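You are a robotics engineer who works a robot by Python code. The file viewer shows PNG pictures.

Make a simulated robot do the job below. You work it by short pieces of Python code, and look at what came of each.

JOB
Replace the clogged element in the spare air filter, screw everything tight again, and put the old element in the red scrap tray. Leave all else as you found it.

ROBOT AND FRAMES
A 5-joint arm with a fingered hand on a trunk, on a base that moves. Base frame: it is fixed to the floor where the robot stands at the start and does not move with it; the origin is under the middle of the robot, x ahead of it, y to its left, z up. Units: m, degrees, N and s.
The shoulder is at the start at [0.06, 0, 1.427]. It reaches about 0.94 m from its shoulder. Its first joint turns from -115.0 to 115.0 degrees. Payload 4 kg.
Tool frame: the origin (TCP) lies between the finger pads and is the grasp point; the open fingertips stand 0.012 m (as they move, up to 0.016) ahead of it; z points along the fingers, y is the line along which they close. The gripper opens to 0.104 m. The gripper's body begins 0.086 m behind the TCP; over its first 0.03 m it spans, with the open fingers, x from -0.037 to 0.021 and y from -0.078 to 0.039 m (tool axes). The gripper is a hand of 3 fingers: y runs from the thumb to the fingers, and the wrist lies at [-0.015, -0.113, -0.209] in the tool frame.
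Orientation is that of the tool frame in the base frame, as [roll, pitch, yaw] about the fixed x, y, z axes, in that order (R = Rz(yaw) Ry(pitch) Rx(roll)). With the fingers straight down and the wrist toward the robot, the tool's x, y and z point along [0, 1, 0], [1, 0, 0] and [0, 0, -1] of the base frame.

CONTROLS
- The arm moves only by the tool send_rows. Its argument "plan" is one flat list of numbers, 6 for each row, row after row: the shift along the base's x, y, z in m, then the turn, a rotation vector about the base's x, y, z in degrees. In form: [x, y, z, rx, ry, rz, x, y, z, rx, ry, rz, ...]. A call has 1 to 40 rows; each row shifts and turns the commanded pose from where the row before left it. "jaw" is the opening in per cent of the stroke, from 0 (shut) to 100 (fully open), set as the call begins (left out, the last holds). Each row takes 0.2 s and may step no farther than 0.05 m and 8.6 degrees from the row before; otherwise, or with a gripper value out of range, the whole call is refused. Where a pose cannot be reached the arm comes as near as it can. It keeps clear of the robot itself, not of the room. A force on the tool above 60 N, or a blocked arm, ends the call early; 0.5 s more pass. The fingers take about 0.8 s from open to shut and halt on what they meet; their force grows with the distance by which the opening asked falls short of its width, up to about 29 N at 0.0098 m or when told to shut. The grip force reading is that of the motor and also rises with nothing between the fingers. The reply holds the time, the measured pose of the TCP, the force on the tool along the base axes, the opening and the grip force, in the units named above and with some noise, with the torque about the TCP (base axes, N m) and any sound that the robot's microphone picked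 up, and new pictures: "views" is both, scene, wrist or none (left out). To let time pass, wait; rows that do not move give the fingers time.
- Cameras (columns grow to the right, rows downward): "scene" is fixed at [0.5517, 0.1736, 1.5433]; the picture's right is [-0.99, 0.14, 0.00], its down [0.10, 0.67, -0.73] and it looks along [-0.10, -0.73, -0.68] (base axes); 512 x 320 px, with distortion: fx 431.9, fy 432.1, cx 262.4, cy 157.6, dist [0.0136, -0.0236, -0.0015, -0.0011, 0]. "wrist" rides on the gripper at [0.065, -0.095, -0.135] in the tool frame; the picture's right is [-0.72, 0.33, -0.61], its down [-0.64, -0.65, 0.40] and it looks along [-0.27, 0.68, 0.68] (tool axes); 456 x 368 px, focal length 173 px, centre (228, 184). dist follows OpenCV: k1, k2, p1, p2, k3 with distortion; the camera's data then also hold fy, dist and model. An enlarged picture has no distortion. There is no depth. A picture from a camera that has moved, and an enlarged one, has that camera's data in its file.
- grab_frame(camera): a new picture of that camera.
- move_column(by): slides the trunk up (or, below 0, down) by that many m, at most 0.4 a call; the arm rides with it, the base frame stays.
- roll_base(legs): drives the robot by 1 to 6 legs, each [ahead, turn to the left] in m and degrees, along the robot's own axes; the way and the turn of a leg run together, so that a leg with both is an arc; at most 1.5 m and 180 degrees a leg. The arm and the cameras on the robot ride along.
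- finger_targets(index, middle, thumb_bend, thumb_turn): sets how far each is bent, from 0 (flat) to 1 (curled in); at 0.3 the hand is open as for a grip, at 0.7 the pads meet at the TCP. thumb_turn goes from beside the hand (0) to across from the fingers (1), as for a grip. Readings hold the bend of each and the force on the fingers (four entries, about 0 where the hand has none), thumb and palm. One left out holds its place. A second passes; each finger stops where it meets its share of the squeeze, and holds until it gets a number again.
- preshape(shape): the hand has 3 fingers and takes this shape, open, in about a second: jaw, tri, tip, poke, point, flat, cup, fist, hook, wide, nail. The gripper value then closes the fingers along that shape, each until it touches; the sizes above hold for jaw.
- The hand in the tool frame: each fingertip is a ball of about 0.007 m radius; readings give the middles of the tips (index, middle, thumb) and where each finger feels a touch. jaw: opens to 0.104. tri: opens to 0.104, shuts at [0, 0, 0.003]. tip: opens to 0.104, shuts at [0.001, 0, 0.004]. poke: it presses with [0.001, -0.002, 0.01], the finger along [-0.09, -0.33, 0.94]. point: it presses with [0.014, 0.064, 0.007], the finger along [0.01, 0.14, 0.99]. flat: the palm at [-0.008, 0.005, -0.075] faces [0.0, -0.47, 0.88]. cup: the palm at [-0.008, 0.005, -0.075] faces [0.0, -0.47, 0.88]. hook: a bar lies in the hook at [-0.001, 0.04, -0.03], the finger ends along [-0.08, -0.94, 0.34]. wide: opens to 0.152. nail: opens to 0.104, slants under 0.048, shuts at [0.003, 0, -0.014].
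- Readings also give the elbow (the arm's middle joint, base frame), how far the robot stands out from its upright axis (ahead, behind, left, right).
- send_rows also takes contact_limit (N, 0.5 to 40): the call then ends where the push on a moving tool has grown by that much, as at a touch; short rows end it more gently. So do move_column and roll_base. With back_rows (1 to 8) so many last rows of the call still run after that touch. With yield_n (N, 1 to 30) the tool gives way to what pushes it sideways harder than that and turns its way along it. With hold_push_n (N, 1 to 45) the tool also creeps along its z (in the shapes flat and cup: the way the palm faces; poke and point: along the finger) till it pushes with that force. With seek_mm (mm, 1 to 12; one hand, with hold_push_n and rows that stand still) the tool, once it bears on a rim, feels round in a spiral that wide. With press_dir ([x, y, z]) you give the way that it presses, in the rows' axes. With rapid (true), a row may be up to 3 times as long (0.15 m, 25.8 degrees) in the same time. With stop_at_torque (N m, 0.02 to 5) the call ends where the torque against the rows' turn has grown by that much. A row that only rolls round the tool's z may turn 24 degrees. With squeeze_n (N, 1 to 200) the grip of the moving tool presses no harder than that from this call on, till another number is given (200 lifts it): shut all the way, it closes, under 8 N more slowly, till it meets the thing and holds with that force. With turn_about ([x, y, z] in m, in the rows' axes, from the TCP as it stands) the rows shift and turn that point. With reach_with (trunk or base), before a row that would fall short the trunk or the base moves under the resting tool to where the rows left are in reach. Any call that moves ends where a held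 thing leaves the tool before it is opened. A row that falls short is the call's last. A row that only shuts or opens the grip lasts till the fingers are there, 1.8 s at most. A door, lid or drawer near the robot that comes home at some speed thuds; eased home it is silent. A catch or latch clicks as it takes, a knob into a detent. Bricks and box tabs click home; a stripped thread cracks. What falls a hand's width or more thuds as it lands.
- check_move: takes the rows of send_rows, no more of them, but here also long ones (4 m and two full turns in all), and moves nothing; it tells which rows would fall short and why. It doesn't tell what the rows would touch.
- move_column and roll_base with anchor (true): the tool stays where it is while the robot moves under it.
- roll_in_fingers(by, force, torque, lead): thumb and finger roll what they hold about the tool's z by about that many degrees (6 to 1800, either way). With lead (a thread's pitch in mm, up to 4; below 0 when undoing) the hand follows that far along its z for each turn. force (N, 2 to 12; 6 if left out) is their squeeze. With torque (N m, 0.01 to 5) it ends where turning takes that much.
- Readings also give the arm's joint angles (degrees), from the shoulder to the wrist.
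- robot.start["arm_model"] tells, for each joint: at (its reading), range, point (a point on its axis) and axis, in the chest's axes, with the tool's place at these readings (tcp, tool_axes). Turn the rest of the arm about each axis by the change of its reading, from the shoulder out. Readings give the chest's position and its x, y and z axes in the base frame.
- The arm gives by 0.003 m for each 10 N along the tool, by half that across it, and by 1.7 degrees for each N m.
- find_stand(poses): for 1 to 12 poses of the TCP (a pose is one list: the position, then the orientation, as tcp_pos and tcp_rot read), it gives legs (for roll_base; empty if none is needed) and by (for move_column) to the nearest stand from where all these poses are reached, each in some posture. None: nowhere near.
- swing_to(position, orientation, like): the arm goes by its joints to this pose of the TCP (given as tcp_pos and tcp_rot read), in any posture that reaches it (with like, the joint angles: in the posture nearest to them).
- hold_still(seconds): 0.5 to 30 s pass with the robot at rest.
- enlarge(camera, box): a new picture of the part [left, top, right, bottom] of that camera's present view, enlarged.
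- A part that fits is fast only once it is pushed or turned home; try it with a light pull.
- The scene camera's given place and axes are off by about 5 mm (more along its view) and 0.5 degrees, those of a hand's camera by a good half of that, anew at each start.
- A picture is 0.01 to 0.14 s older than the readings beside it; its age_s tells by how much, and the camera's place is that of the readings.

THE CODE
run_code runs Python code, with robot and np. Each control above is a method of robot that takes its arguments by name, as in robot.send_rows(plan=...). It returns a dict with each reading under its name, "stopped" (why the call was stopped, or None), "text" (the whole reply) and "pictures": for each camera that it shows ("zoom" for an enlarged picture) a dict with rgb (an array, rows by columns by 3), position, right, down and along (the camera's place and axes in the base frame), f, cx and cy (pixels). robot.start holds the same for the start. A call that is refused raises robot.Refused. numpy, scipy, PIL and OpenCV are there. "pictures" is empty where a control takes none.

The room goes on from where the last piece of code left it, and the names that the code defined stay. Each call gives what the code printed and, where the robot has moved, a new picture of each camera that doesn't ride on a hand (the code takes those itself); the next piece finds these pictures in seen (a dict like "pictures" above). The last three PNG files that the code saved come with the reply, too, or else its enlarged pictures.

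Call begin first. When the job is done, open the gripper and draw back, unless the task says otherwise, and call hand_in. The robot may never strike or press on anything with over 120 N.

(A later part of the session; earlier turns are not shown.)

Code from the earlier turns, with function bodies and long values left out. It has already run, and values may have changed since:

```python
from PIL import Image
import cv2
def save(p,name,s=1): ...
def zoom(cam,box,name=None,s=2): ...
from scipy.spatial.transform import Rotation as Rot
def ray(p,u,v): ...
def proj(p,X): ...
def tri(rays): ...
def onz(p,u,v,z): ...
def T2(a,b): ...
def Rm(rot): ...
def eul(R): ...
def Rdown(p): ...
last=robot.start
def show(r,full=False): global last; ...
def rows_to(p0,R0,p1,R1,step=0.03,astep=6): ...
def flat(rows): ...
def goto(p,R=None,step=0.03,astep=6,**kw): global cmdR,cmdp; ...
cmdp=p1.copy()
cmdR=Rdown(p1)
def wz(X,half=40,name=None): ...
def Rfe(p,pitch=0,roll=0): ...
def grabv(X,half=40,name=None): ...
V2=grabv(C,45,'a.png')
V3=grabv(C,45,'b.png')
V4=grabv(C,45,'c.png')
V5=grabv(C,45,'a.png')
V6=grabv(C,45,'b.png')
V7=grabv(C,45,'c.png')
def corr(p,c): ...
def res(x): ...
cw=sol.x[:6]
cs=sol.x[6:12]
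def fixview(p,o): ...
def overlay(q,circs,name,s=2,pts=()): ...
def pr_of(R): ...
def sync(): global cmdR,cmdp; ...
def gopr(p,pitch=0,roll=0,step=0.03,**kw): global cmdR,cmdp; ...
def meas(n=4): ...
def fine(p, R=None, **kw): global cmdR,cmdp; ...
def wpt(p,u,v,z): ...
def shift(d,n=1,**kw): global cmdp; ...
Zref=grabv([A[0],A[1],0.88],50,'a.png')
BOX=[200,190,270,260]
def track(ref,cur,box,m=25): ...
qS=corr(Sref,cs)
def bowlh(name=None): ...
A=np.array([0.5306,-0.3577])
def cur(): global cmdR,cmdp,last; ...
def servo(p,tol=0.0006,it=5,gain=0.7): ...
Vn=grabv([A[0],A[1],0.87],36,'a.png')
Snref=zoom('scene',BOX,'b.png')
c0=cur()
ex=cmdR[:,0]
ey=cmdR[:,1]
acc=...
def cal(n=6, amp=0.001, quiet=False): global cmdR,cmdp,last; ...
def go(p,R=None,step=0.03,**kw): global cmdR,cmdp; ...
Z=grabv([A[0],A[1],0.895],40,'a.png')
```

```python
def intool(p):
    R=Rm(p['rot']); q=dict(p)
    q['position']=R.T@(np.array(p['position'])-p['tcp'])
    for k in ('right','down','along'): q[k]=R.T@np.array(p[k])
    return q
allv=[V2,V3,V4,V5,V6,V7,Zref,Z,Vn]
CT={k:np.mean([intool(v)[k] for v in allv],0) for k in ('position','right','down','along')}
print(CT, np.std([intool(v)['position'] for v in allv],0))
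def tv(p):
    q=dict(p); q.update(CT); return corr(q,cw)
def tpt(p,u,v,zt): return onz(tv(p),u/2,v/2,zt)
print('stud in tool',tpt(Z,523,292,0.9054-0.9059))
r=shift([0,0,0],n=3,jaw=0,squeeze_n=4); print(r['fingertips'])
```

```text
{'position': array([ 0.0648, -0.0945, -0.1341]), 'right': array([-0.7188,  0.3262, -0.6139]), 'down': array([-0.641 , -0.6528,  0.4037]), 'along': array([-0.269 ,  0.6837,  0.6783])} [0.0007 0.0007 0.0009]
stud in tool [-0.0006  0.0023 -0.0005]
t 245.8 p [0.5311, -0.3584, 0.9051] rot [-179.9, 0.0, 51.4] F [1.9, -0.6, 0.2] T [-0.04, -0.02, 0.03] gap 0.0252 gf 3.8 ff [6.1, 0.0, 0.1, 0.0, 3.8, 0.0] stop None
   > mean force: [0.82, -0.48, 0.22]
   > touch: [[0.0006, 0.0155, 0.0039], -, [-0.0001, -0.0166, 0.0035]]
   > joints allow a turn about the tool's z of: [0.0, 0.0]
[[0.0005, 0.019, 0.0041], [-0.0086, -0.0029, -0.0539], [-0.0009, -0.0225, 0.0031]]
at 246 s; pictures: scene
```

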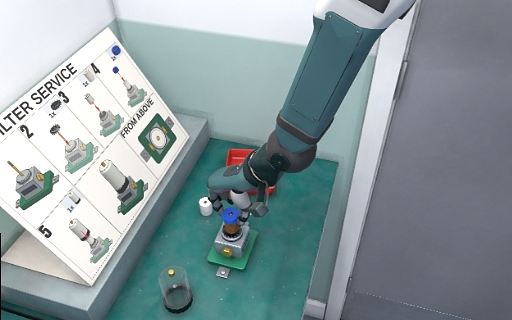

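```python
def ballov(q,balls,name,circs=(),s=2):
    im=np.array(Image.fromarray(q['rgb']).resize((q['rgb'].shape[1]*s,q['rgb'].shape[0]*s),Image.LANCZOS))
    for X,rad in balls:
        d=np.array(X)-q['position'];d/=np.linalg.norm(d);a=np.cross(d,[0,0,1.]);a/=np.linalg.norm(a);b=np.cross(d,a)
        for t in np.linspace(0,2*np.pi,40,endpoint=False):
            u=proj(q,X+rad*(a*np.cos(t)+b*np.sin(t)))*s
            cv2.circle(im,(int(round(u[0])),int(round(u[1]))),1,(255,255,0),-1)
    for (c,z,rad) in circs:
        for t in np.linspace(0,2*np.pi,48,endpoint=False):
            u=(proj(q,[c[0]+rad*np.cos(t),c[1]+rad*np.sin(t),z]))*s
            cv2.circle(im,(int(round(u[0])),int(round(u[1]))),1,(255,0,0),-1)
    Image.fromarray(im).save(name)
r=shift([0,0,0],n=3,jaw=48,squeeze_n=200); h=robot.hold_still(seconds=1); tips=np.array(h['fingertips']); print(tips,h['tcp_pos'])
Z=zoom('wrist',[165,165,277,255]); S=zoom('scene',BOX)
ballov(tv(Z),[(tips[0],0.007),(tips[2],0.007)],'a.png')
ballov(corr(S,cs),[(cmdp+cmdR@tips[0],0.007),(cmdp+cmdR@tips[2],0.007)],'b.png',[(A,0.908,0.016)])
```

```text
t 247.4 p [0.5306, -0.3582, 0.9051] rot [-179.9, -0.1, 51.3] F [0.1, 0.2, -0.4] T [0.03, -0.02, 0.01] gap 0.0501 gf 0.0 ff [0.0, 0.0, 0.1, 0.1, 0.0, 0.0] stop None
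   > mean force: [0.45, -0.2, 0.16]
   > joints allow a turn about the tool's z of: [0.0, 0.0]
[[ 0.0002  0.0323  0.004 ]
 [-0.0088 -0.0036 -0.047 ]
 [ 0.     -0.0346  0.0041]] [0.5306, -0.3582, 0.9051]
at 248 s; pictures: scene, a.png, b.png
```

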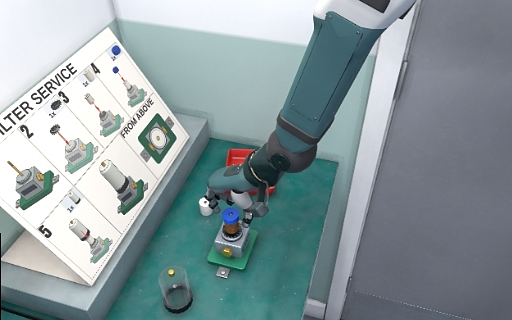

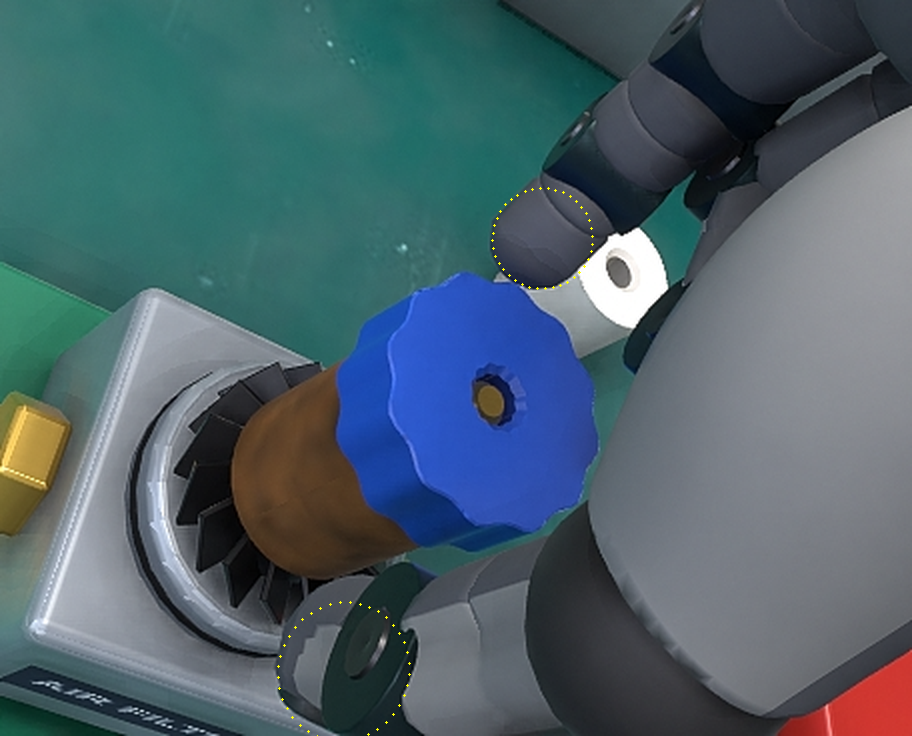

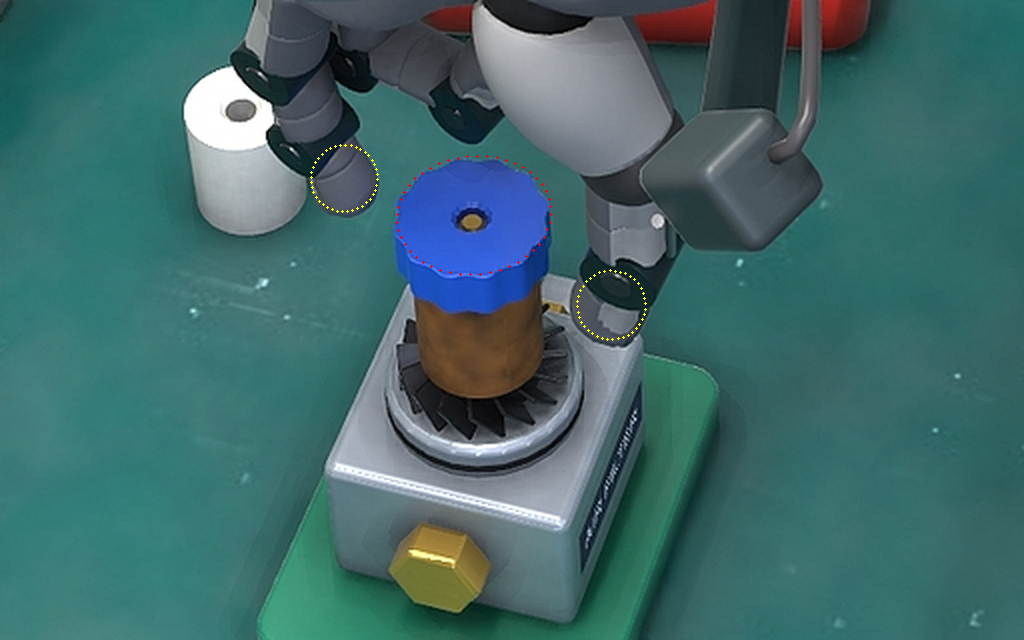

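```python
go([A[0],A[1],0.932])
shift([0,0,0],n=4,jaw=6)
r=go([A[0],A[1],0.914],step=0.001,contact_limit=2); print(r['fingertips'])
meas(2)
```

```text
t 249.0 p [0.53, -0.358, 0.9349] rot [179.9, 0.0, 51.2] F [0.3, 0.0, -0.3] T [0.0, 0.0, 0.02] gap 0.0501 gf 0.0 ff [0.0, 0.1, 0.0, 0.0, 0.0, 0.1] stop None
   > joints allow a turn about the tool's z of: [0.0, 0.0]
t 251.0 p [0.5303, -0.3583, 0.9344] rot [179.9, 0.0, 51.2] F [0.1, -0.6, 0.4] T [-0.02, -0.01, 0.0] gap 0.0052 gf 0.0 ff [0.1, 0.0, 0.1, 0.0, 0.0, 0.0] stop None
   > mean force: [0.0, 0.15, -0.06]
   > joints allow a turn about the tool's z of: [0.0, 0.0]
t 254.2 p [0.5304, -0.3584, 0.9232] rot [179.9, 0.1, 51.2] F [0.2, -1.1, 0.4] T [0.0, -0.02, 0.01] gap 0.0087 gf 0.0 ff [0.0, 0.0, 0.0, 0.0, 0.1, 0.1] stop stopped in row 13: the force on the tool changed by as much as was asked; the commanded pose now lies on the row's line, as far along as the tool got
   > joints allow a turn about the tool's z of: [0.0, 0.0]
   > stopped in row 13: the force on the tool changed by as much as was asked; the commanded pose now lies on the row's line, as far along as the tool got
[[0.0004, 0.0092, 0.0036], [-0.0088, -0.0036, -0.047], [-0.0004, -0.0106, 0.0021]]
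mean p [ 0.5304 -0.3584  0.9232] sd [0. 0. 0.] rot [179.9   0.1  51.2] F [0.25 0.45 0.15] T [0.005 0.    0.005] gap 0.0087 tips [[0.0004, 0.0092, 0.0036], [-0.0088, -0.0036, -0.047], [-0.0004, -0.0106, 0.0021]] ff [0.1, 0.1, 0.0, 0.0, 0.1, 0.1]
at 255 s; pictures: scene
```

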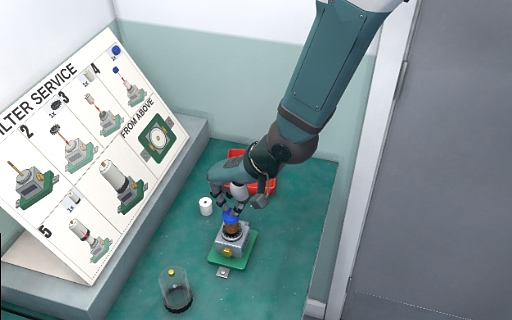

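```python
go([A[0],A[1],0.93],step=0.004)
shift([0,0,0],n=3,jaw=44)
cal(4)
go([A[0],A[1],0.9095],step=0.003,contact_limit=3); cal(4)
NB=(195,76,278,160)
def trackb(ref,cur,box,m=25):
    x0,y0,x1,y1=box
    f=lambda a: cv2.resize(np.clip(a[...,2].astype(np.float32)-a[...,0]-20,0,60),None,fx=8,fy=8,interpolation=cv2.INTER_CUBIC)
    t=f(ref['rgb'][y0:y1,x0:x1]); s=f(cur['rgb'][max(0,y0-m):y1+m,x0-m:x1+m])
    c=cv2.matchTemplate(s,t,cv2.TM_CCOEFF_NORMED); _,mx,_,l=cv2.minMaxLoc(c)
    return l[0]/8-m,l[1]/8-(y0-max(0,y0-m)),mx
ppn=(proj(qS,[A[0],A[1],0.906])-proj(qS,[A[0],A[1],0.905]))
def nuth(name=None):
    S=zoom('scene',BOX); dx,dy,mx=trackb(Snref,S,NB)
    print('nut rise mm %.2f  side px %.2f  q %.2f'%(dy/ppn[1],dx-dy/ppn[1]*ppn[0],mx))
    if name: save(np.hstack([Snref['rgb'][:,130:380],S['rgb'][:,130:380]]),name,2)
    return dy/ppn[1]
nuth()
r=robot.roll_in_fingers(by=-45,force=10); show(r); nuth('b.png')
Z=zoom('wrist',[165,165,277,255],'a.png')
```

```text
t 255.9 p [0.5305, -0.3589, 0.9297] rot [179.9, 0.1, 51.2] F [0.9, 0.2, 0.0] T [0.04, 0.0, -0.01] gap 0.0087 gf 0.1 ff [0.1, 0.1, 0.0, 0.0, 0.1, 0.0] stop None
   > joints allow a turn about the tool's z of: [0.0, 0.0]
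t 257.2 p [0.5305, -0.3589, 0.9295] rot [179.9, 0.1, 51.2] F [-0.5, 0.4, -1.0] T [0.03, 0.03, 0.0] gap 0.0459 gf 0.1 ff [0.1, 0.0, 0.0, 0.1, 0.0, 0.0] stop None
   > mean force: [0.02, -0.11, 0.03]
   > joints allow a turn about the tool's z of: [0.0, 0.0]
cal [ 0.531  -0.3586  0.9294] sd [0.0004 0.0007 0.0006] [179.925   0.1    51.2  ] [38.8, 76.8, 0.0, 86.2, 0.0, -20.1, -0.1]
t 261.8 p [0.531, -0.3576, 0.9116] rot [180.0, 0.0, 51.2] F [0.1, 0.0, 0.0] T [0.01, -0.04, 0.02] gap 0.0459 gf 0.0 ff [0.0, 0.1, 0.1, 0.0, 0.1, 0.0] stop None
   > joints allow a turn about the tool's z of: [0.0, 0.0]
cal [ 0.5299 -0.358   0.9103] sd [0.0007 0.0002 0.0004] [179.95   0.    51.2 ] [38.7, 80.0, 0.0, 83.6, 0.0, -20.7, -0.1]
nut rise mm -0.00  side px -0.12  q 0.99
t 272.2 p [0.5299, -0.3577, 0.9103] rot [180.0, 0.0, 51.2] F [0.7, 1.2, -0.1] T [0.0, 0.02, -0.03] gap 0.0368 gf 0.1 ff [0.0, 0.0, 0.0, 0.1, 0.0, 0.0] stop it turns too hard, or the strokes slip, at about 0.29 N m
   > mean force: [0.8, -0.81, -0.07]
   > fingers rolled: -28.0
   > strokes: 2
   > stopped: it turns too hard, or the strokes slip, at about 0.29 N m
nut rise mm -0.16  side px 0.11  q 0.90
at 272 s; pictures: scene, b.png, a.png
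```

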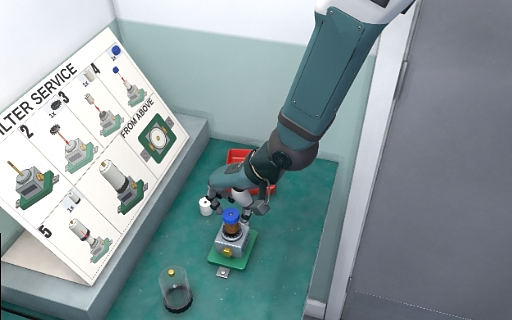

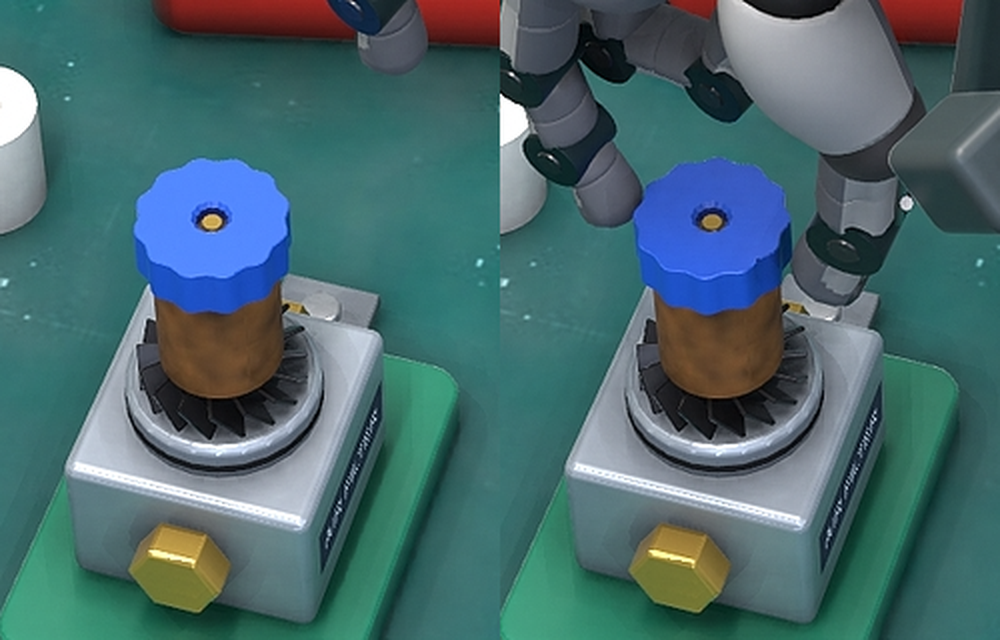

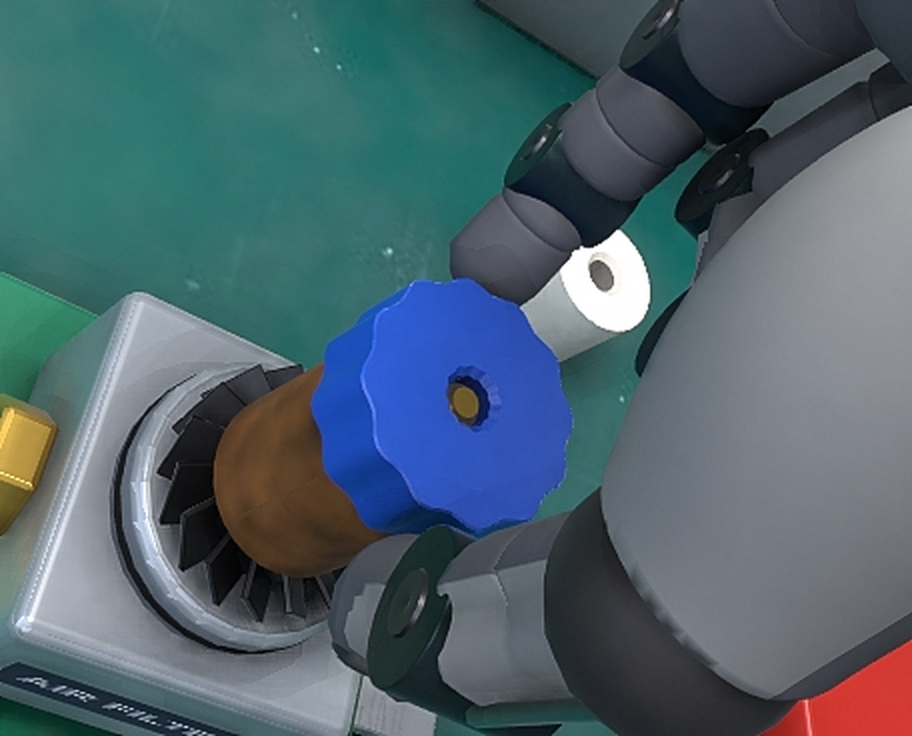

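```python
from scipy.ndimage import map_coordinates
def nutang(S,rise=0.0):
    q=corr(S,cs); b=np.clip(S['rgb'][...,2].astype(np.float32)-S['rgb'][...,0]-20,0,60)/60
    th=np.radians(np.arange(-150,-60,1.0)); rr=np.arange(0.012,0.019,0.0001)
    R=[]
    for t in th:
        uv=np.array([proj(q,[A[0]+r*np.cos(t),A[1]+r*np.sin(t),0.9075+rise]) for r in rr])
        R.append(map_coordinates(b,[uv[:,1]-0.5,uv[:,0]-0.5],order=1).sum()*0.1)
    R=np.array(R)
    M=np.c_[np.cos(12*th),np.sin(12*th),np.ones_like(th),np.cos(th),np.sin(th)]
    c=np.linalg.lstsq(M,R,rcond=None)[0]
    return round(float(np.degrees(np.arctan2(c[1],c[0]))/12%30),1),round(float(np.hypot(c[0],c[1])),2)
print(nutang(Snref),nutang(zoom('scene',BOX)))
r=robot.roll_in_fingers(by=-20,force=12); show(r); print(nutang(zoom('scene',BOX))); nuth('b.png')
```

```text
(7.6, 0.16) (20.5, 0.16)
t 281.4 p [0.5299, -0.3578, 0.9103] rot [180.0, 0.0, 51.2] F [0.1, 0.0, 0.4] T [0.0, -0.02, -0.03] gap 0.0346 gf 0.0 ff [0.0, 0.0, 0.0, 0.0, 0.1, 0.0] stop None
   > mean force: [-0.39, -0.96, 0.3]
   > fingers rolled: -17.0
   > strokes: 3
(21.7, 0.16)
nut rise mm -0.16  side px -0.02  q 0.88
at 281 s; pictures: scene, b.png
```

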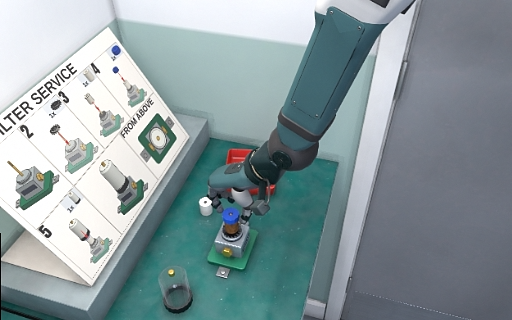

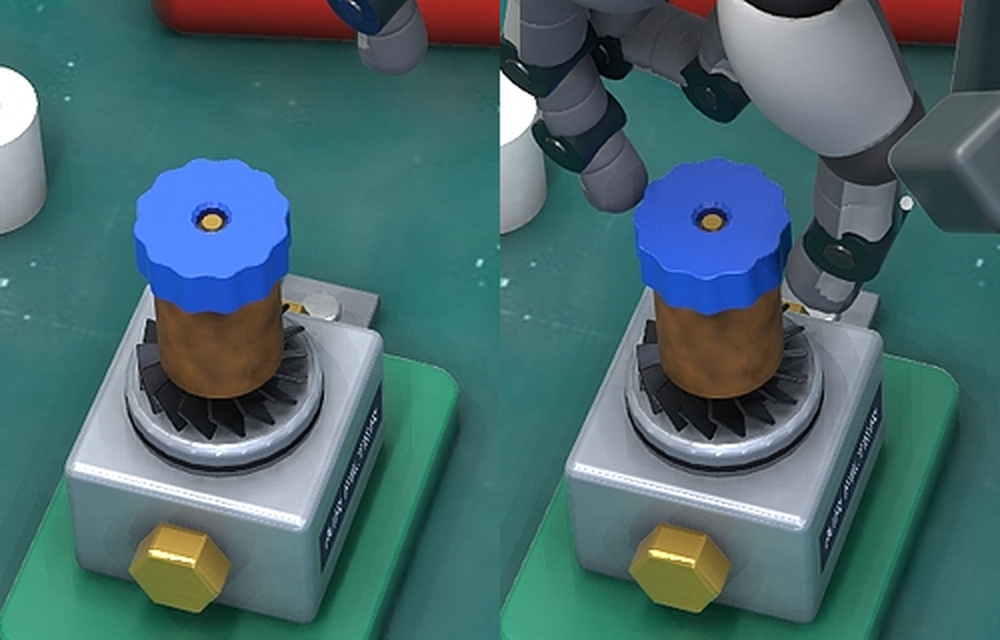

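```python
r=robot.roll_in_fingers(by=-100,force=12); show(r); print(nutang(zoom('scene',BOX))); nuth('b.png')
Z=zoom('wrist',[165,165,277,255],'a.png')
```

```text
t 292.2 p [0.5298, -0.3579, 0.9103] rot [180.0, 0.0, 51.2] F [-0.9, -0.1, -0.6] T [-0.04, 0.01, 0.02] gap 0.0367 gf 0.1 ff [0.0, 0.1, 0.0, 0.1, 0.0, 0.0] stop None
   > mean force: [0.06, -1.15, 0.17]
   > fingers rolled: -98.0
   > strokes: 4
(21.2, 0.16)
nut rise mm 0.08  side px 0.26  q 0.89
at 292 s; pictures: scene, b.png, a.png
```

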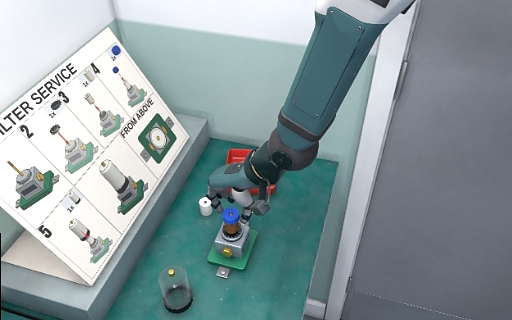

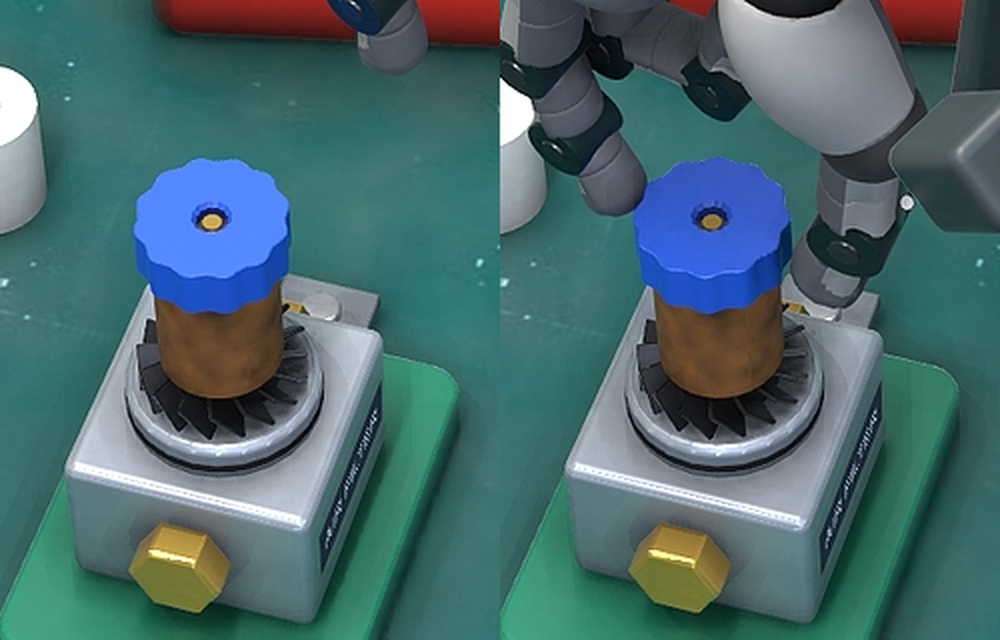

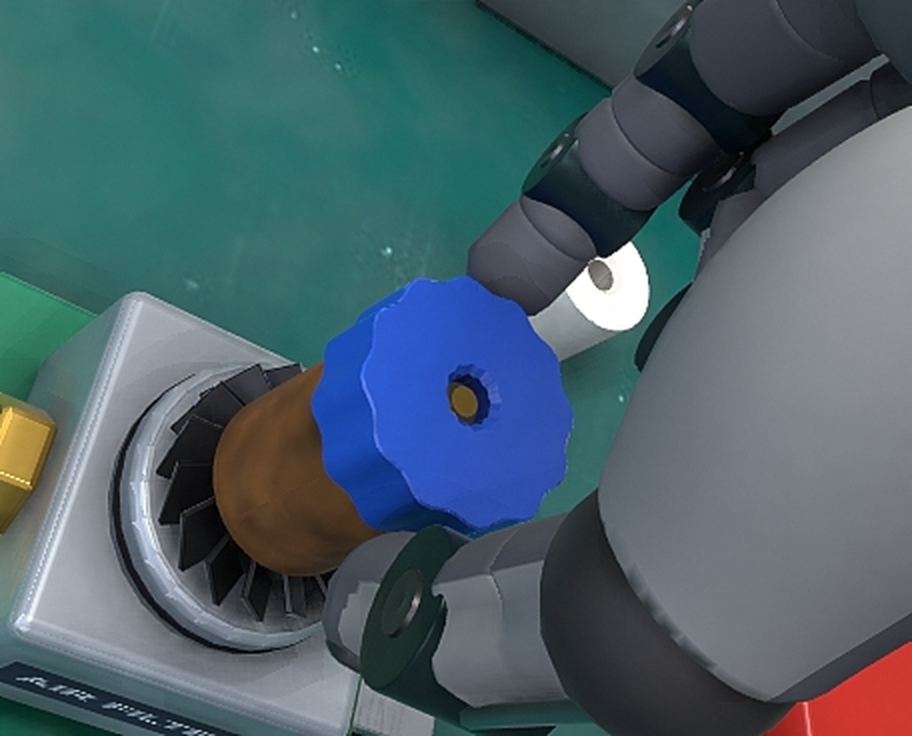

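```python
r=robot.roll_in_fingers(by=-330,force=7); show(r); print(nutang(zoom('scene',BOX),0.001)); nuth('b.png')
Z=zoom('wrist',[165,165,277,255],'a.png')
```

```text
t 314.6 p [0.5299, -0.3576, 0.9104] rot [179.9, 0.0, 51.2] F [-0.5, 0.9, -0.5] T [-0.01, 0.0, -0.01] gap 0.0389 gf 0.0 ff [0.0, 0.0, 0.0, 0.0, 0.0, 0.0] stop None
   > mean force: [-0.04, -0.75, 0.04]
   > fingers rolled: -330.0
   > strokes: 10
(18.0, 0.18)
nut rise mm 1.29  side px 0.27  q 0.87
at 315 s; pictures: scene, b.png, a.png
```

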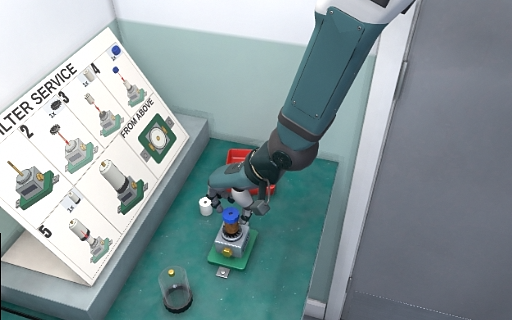

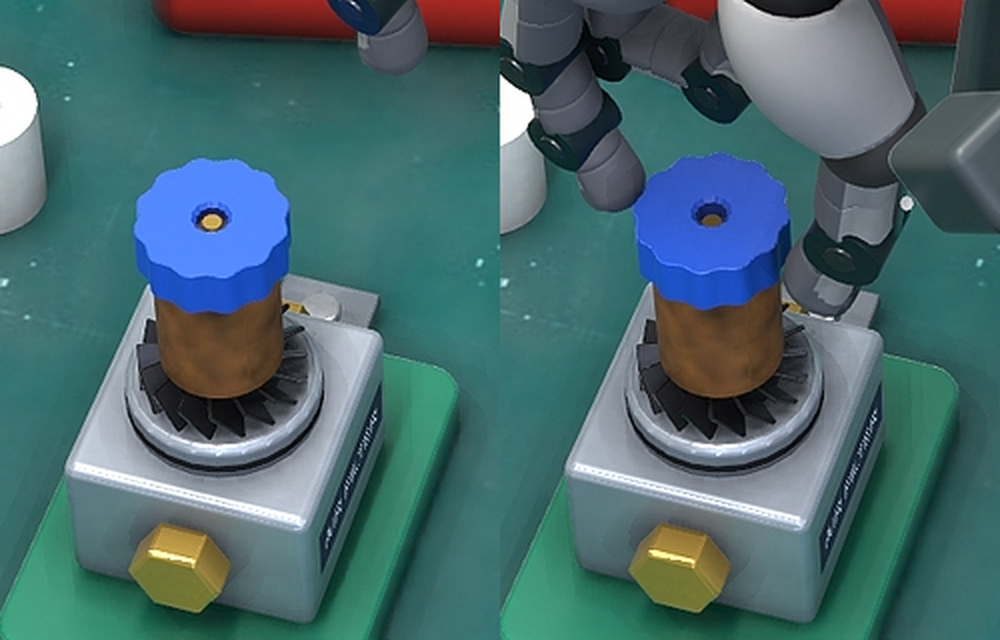

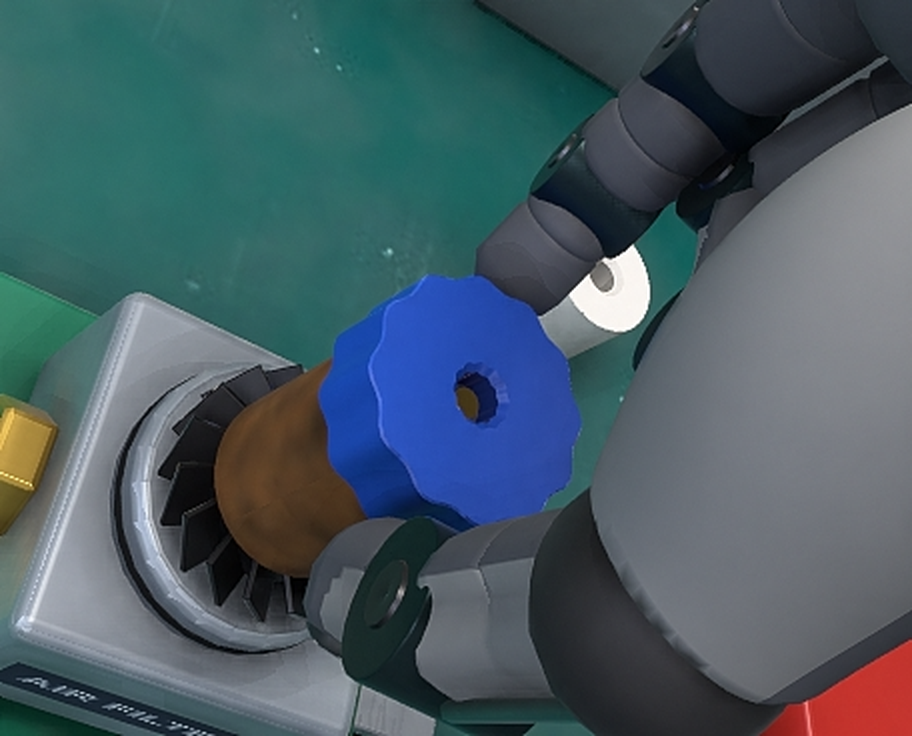

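```python
shift([0.0003,0,0.0015])
r=robot.roll_in_fingers(by=-360,force=6,lead=-1.4); show(r); nuth('b.png')
Z=zoom('wrist',[165,165,277,255],'a.png')
```

```text
t 315.1 p [0.5294, -0.3574, 0.9114] rot [179.9, 0.0, 51.2] F [-0.1, 0.4, -0.4] T [0.03, 0.02, 0.0] gap 0.0375 gf 0.1 ff [0.1, 0.0, 0.1, 0.0, 0.0, 0.0] stop None
   > joints allow a turn about the tool's z of: [0.0, 0.0]
t 318.0 p [0.5295, -0.3573, 0.9111] rot [180.0, 0.0, 51.5] F [-1.7, -0.6, 0.8] T [0.0, 0.0, 0.03] gap 0.0288 gf 6.6 ff [5.7, 0.0, 0.1, 0.0, 6.2, 0.0] stop the wrist has no room to roll
   > mean force: [-0.41, 0.02, 0.0]
   > touch: [[-0.0004, 0.0172, 0.004], -, [0.001, -0.0158, 0.0028]]
   > fingers rolled: 0.0
   > strokes: 0
   > stopped: the wrist has no room to roll
nut rise mm 1.21  side px -0.36  q 0.77
at 318 s; pictures: scene, b.png, a.png
```

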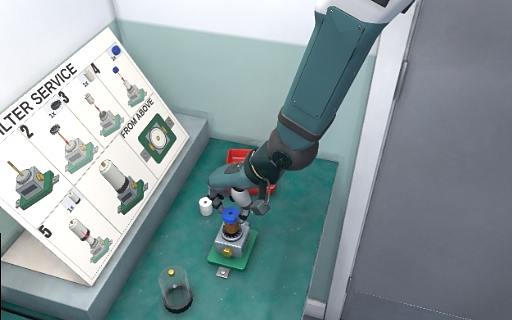

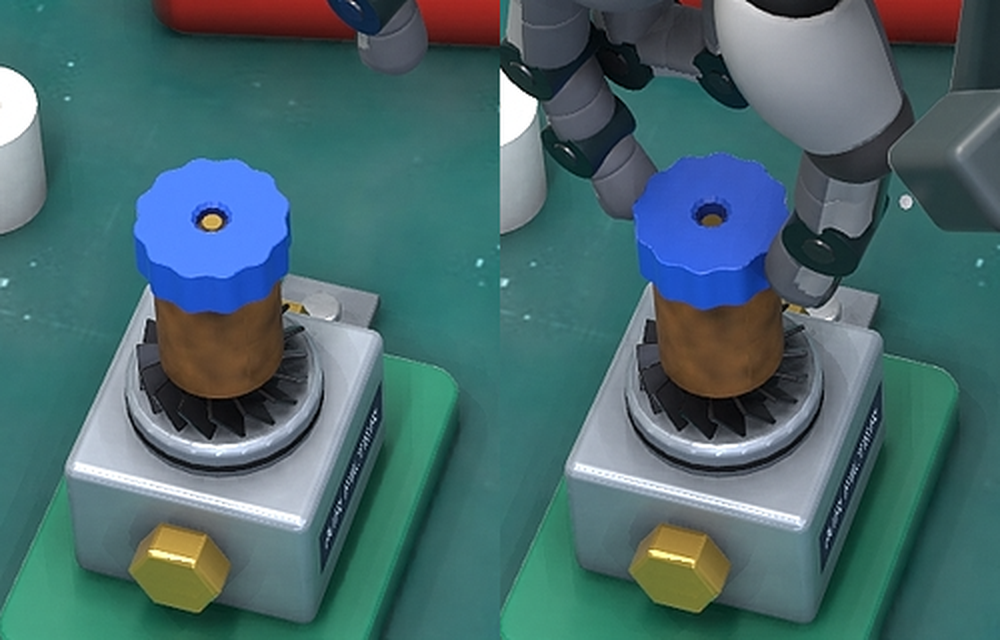

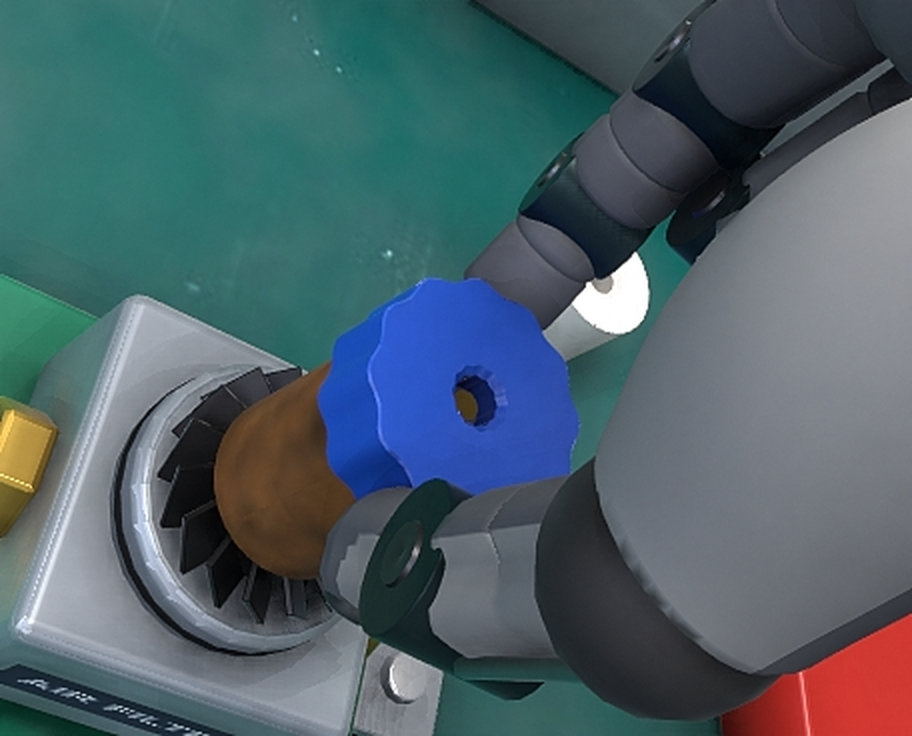

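```python
hp=1.29; tot=0
for i in range(7):
    r=robot.roll_in_fingers(by=-130,force=5); tot+=130
    print(tot,r['tcp_pos'],r['stopped'],r['finger_gap']); h=nuth('b.png')
    if not (0.2<h-hp<0.85) or r['stopped']: break
    hp=h
    robot.send_rows(plan=[0,0,0.0005,0,0,0])
Z=zoom('wrist',[165,165,277,255],'a.png')
```

```text
130 [0.5296, -0.3573, 0.9117] None 0.0373
nut rise mm 1.77  side px 0.08  q 0.87
260 [0.5297, -0.3569, 0.9119] None 0.0385
nut rise mm 2.50  side px -0.34  q 0.89
390 [0.5307, -0.3562, 0.9117] None 0.034
nut rise mm 3.22  side px 0.37  q 0.90
520 [0.5294, -0.3571, 0.9134] None 0.036
nut rise mm 3.06  side px 0.85  q 0.89
at 371 s; pictures: scene, b.png, a.png
```

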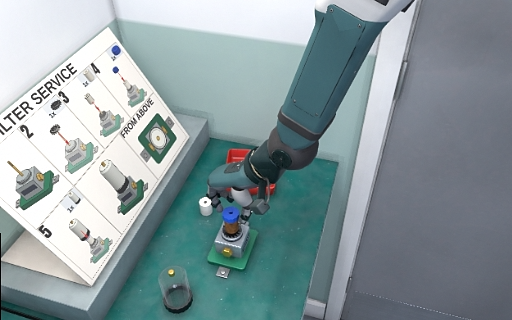

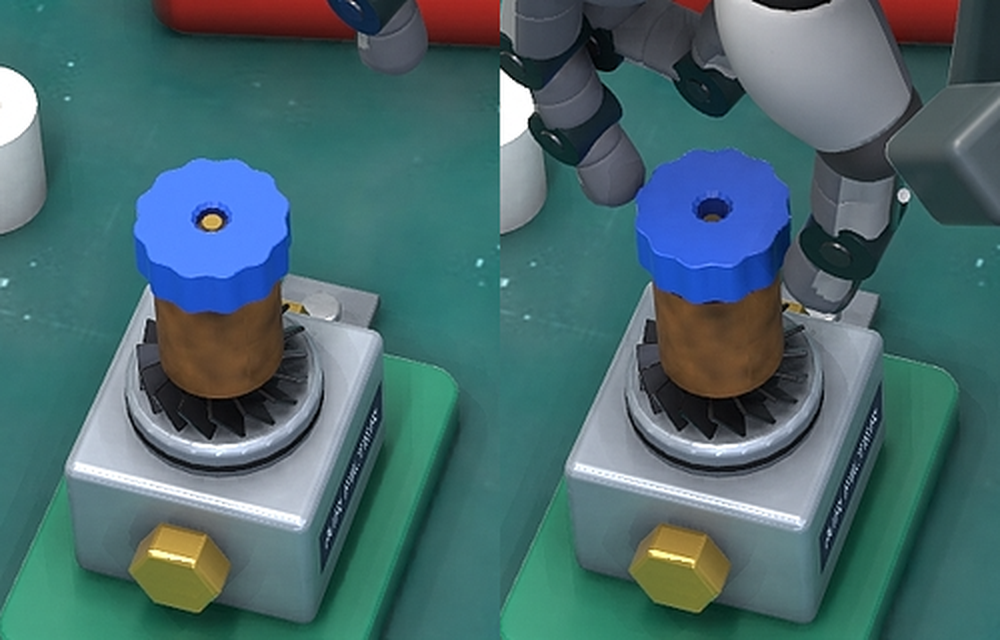

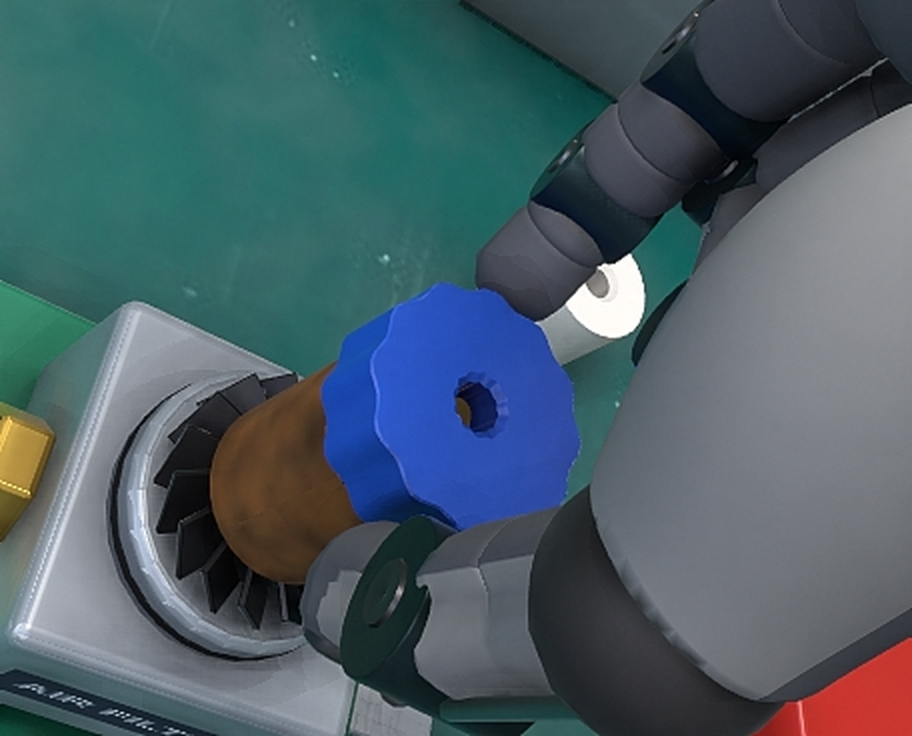

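```python
shift([0,0,0],n=2,jaw=42,squeeze_n=200)
cal(6)
go([A[0],A[1],0.914],step=0.001); cal(4)
r=shift([0,0,0],n=3,jaw=0,squeeze_n=8); print(r['fingertips'])
WB=[165,165,277,255]
Zn0=zoom('wrist',WB,'a.png')
r=go(cmdp+[0,0,0.004],step=0.001,contact_limit=3); nuth()
if not r['stopped']:
    r=go(cmdp+[0,0,0.025],step=0.003,contact_limit=3)
Zn1=zoom('wrist',WB,'b.png'); zoom('scene',[195,180,275,260],'c.png')
```

```text
t 371.5 p [0.5295, -0.357, 0.9134] rot [179.9, 0.1, 51.4] F [-0.3, -0.4, 0.7] T [0.03, -0.01, 0.0] gap 0.0423 gf 0.2 ff [0.0, 0.0, 0.0, 0.1, 0.0, 0.0] stop None
   > mean force: [-0.17, -0.02, 0.03]
   > joints allow a turn about the tool's z of: [0.0, 0.0]
cal [ 0.5313 -0.3569  0.9128] sd [0.0005 0.0005 0.0005] [179.9167   0.0167  51.3667] [38.7, 79.7, 0.0, 83.8, 0.0, -20.6, 0.0]
t 376.2 p [0.5312, -0.3578, 0.9134] rot [179.9, 0.0, 51.3] F [-0.9, 0.4, -0.5] T [-0.05, 0.0, 0.0] gap 0.0423 gf 0.1 ff [0.1, 0.1, 0.1, 0.0, 0.1, 0.0] stop None
   > joints allow a turn about the tool's z of: [0.0, 0.0]
cal [ 0.5309 -0.3584  0.9136] sd [0.0013 0.0007 0.0005] [179.975   0.075  51.3  ] [38.8, 79.5, 0.0, 84.0, 0.0, -20.5, -0.1]
t 380.9 p [0.53, -0.3583, 0.9134] rot [179.9, 0.1, 51.3] F [0.7, -1.0, -1.4] T [0.02, 0.0, 0.0] gap 0.0248 gf 7.5 ff [8.2, 0.0, 0.0, 0.1, 7.0, 0.1] stop None
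   > mean force: [0.66, -0.54, 0.16]
   > touch: [[0.0002, 0.0153, 0.0038], -, [0.0001, -0.017, 0.0024]]
   > joints allow a turn about the tool's z of: [0.0, 0.0]
[[-0.0006, 0.019, 0.0038], [-0.0078, -0.0032, -0.0559], [-0.0005, -0.0229, 0.0026]]
t 382.2 p [0.5302, -0.3586, 0.9176] rot [179.9, 0.1, 51.3] F [1.3, -0.8, -1.8] T [-0.01, 0.02, 0.0] gap 0.025 gf 7.9 ff [8.3, 0.1, 0.0, 0.0, 7.2, 0.0] stop None
   > touch: [[-0.0004, 0.0147, 0.0044], -, [0.0004, -0.0171, 0.0035]]
   > joints allow a turn about the tool's z of: [0.0, 0.0]
nut rise mm 5.64  side px 1.39  q 0.72
t 384.4 p [0.5303, -0.3592, 0.9428] rot [179.9, 0.1, 51.3] F [0.1, -0.6, -0.8] T [0.02, -0.02, 0.0] gap 0.0257 gf 8.0 ff [8.0, 0.1, 0.0, 0.0, 8.0, 0.0] stop None
   > touch: [[-0.0004, 0.014, 0.004], -, [0.0001, -0.0177, 0.0035]]
   > joints allow a turn about the tool's z of: [0.0, 0.0]
at 384 s; pictures: scene, a.png, b.png, c.png
```

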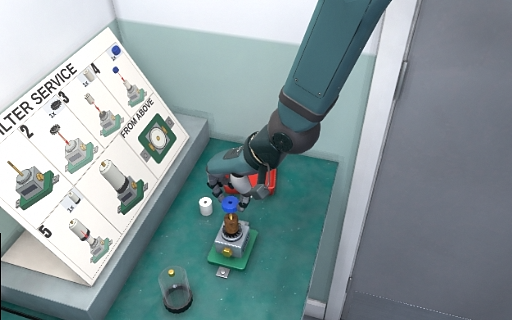

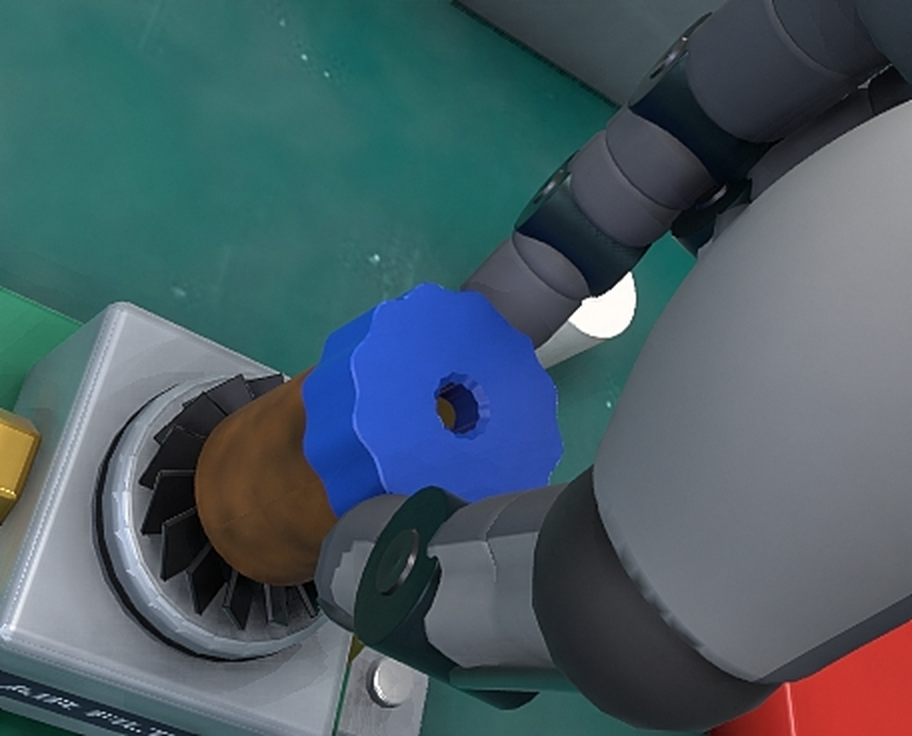

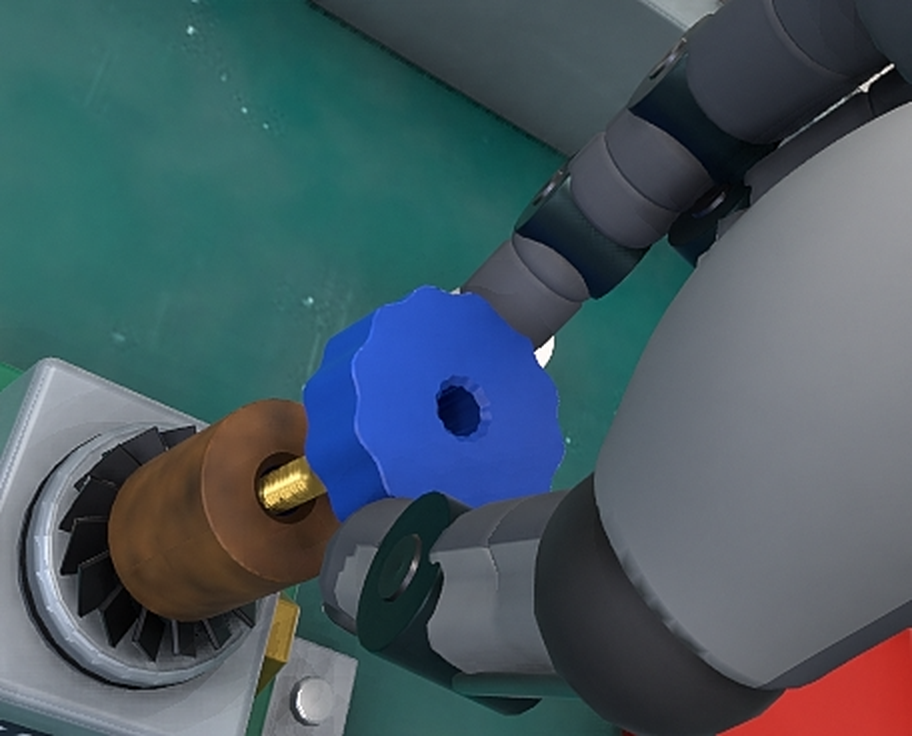

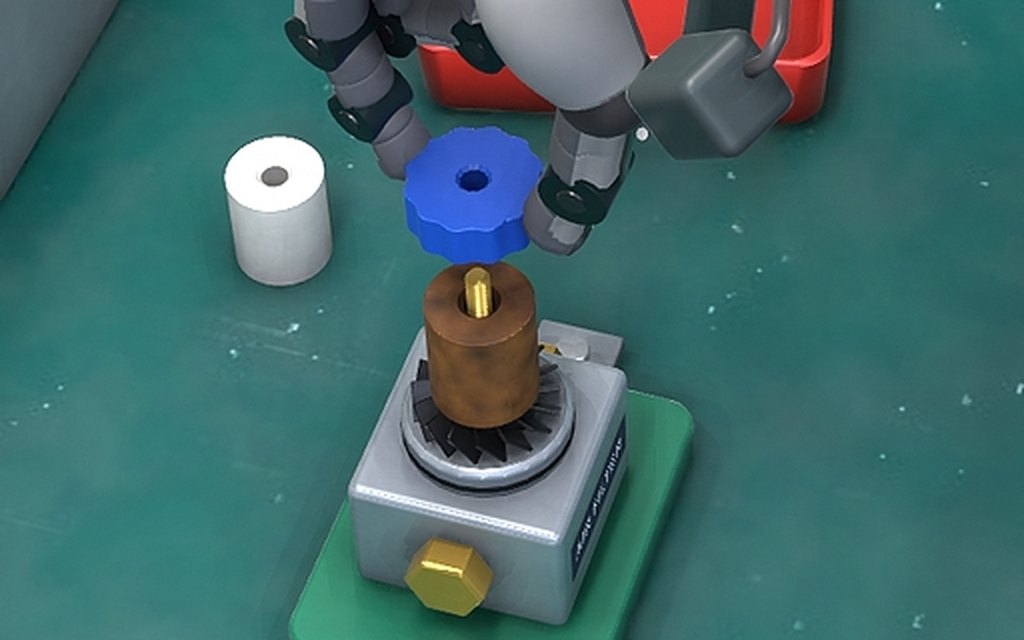

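```python
NP=np.array([0.50,-0.24])
go([cmdp[0],cmdp[1],0.955],step=0.01)
go([NP[0],NP[1],0.955],step=0.015)
go([NP[0],NP[1],0.83],step=0.015)
zoom('wrist',WB,'a.png')
r=go([NP[0],NP[1],0.806],step=0.0015,contact_limit=2)
meas(2)
zoom('wrist',WB,'b.png'); zoom('scene',[210,260,306,320],'c.png')
```

```text
t 385.1 p [0.5318, -0.3573, 0.9561] rot [179.9, 0.0, 51.3] F [0.7, 0.3, 0.6] T [0.0, 0.01, 0.01] gap 0.0257 gf 7.9 ff [8.0, 0.1, 0.0, 0.0, 8.0, 0.0] stop None
   > touch: [[0.0001, 0.0135, 0.0036], -, [0.0003, -0.0175, 0.0026]]
   > joints allow a turn about the tool's z of: [0.0, 0.0]
t 387.3 p [0.4987, -0.2394, 0.9561] rot [179.9, 0.0, 59.6] F [0.3, -0.2, 0.5] T [-0.01, 0.0, 0.0] gap 0.0257 gf 7.9 ff [8.0, 0.0, 0.0, 0.0, 7.9, 0.0] stop None
   > touch: [[-0.0005, 0.0142, 0.0039], -, [-0.0003, -0.0166, 0.0033]]
   > joints allow a turn about the tool's z of: [0.0, 0.0]
t 389.5 p [0.5007, -0.2391, 0.8287] rot [180.0, 0.0, 59.7] F [-0.2, -0.5, 0.0] T [-0.02, -0.01, 0.02] gap 0.0257 gf 7.4 ff [7.9, 0.0, 0.0, 0.0, 7.8, 0.0] stop None
   > touch: [[0.0005, 0.0143, 0.0037], -, [0.0, -0.0168, 0.0029]]
   > joints allow a turn about the tool's z of: [0.0, 0.0]
t 392.8 p [0.4997, -0.2384, 0.8114] rot [179.9, 0.0, 59.7] F [-0.3, -0.6, 1.0] T [-0.04, -0.03, -0.02] gap 0.0257 gf 7.6 ff [8.5, 0.0, 0.0, 0.1, 8.0, 0.0] stop stopped in row 14: the force on the tool changed by as much as was asked; the commanded pose now lies on the row's line, as far along as the tool got
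   > touch: [[-0.0004, 0.0144, 0.0055], -, [-0.0003, -0.0177, 0.0019]]
   > joints allow a turn about the tool's z of: [0.0, 0.0]
   > stopped in row 14: the force on the tool changed by as much as was asked; the commanded pose now lies on the row's line, as far along as the tool got
mean p [ 0.4997 -0.2384  0.8114] sd [0. 0. 0.] rot [179.9   0.   59.7] F [0.2  0.45 0.65] T [-0.015  0.04   0.01 ] gap 0.0257 tips [[-0.0006, 0.019, 0.0038], [-0.0077, -0.0026, -0.0578], [-0.0005, -0.0229, 0.0026]] ff [8.6, 0.0, 0.1, 0.0, 8.1, 0.1]
at 394 s; pictures: scene, a.png, b.png, c.png
```

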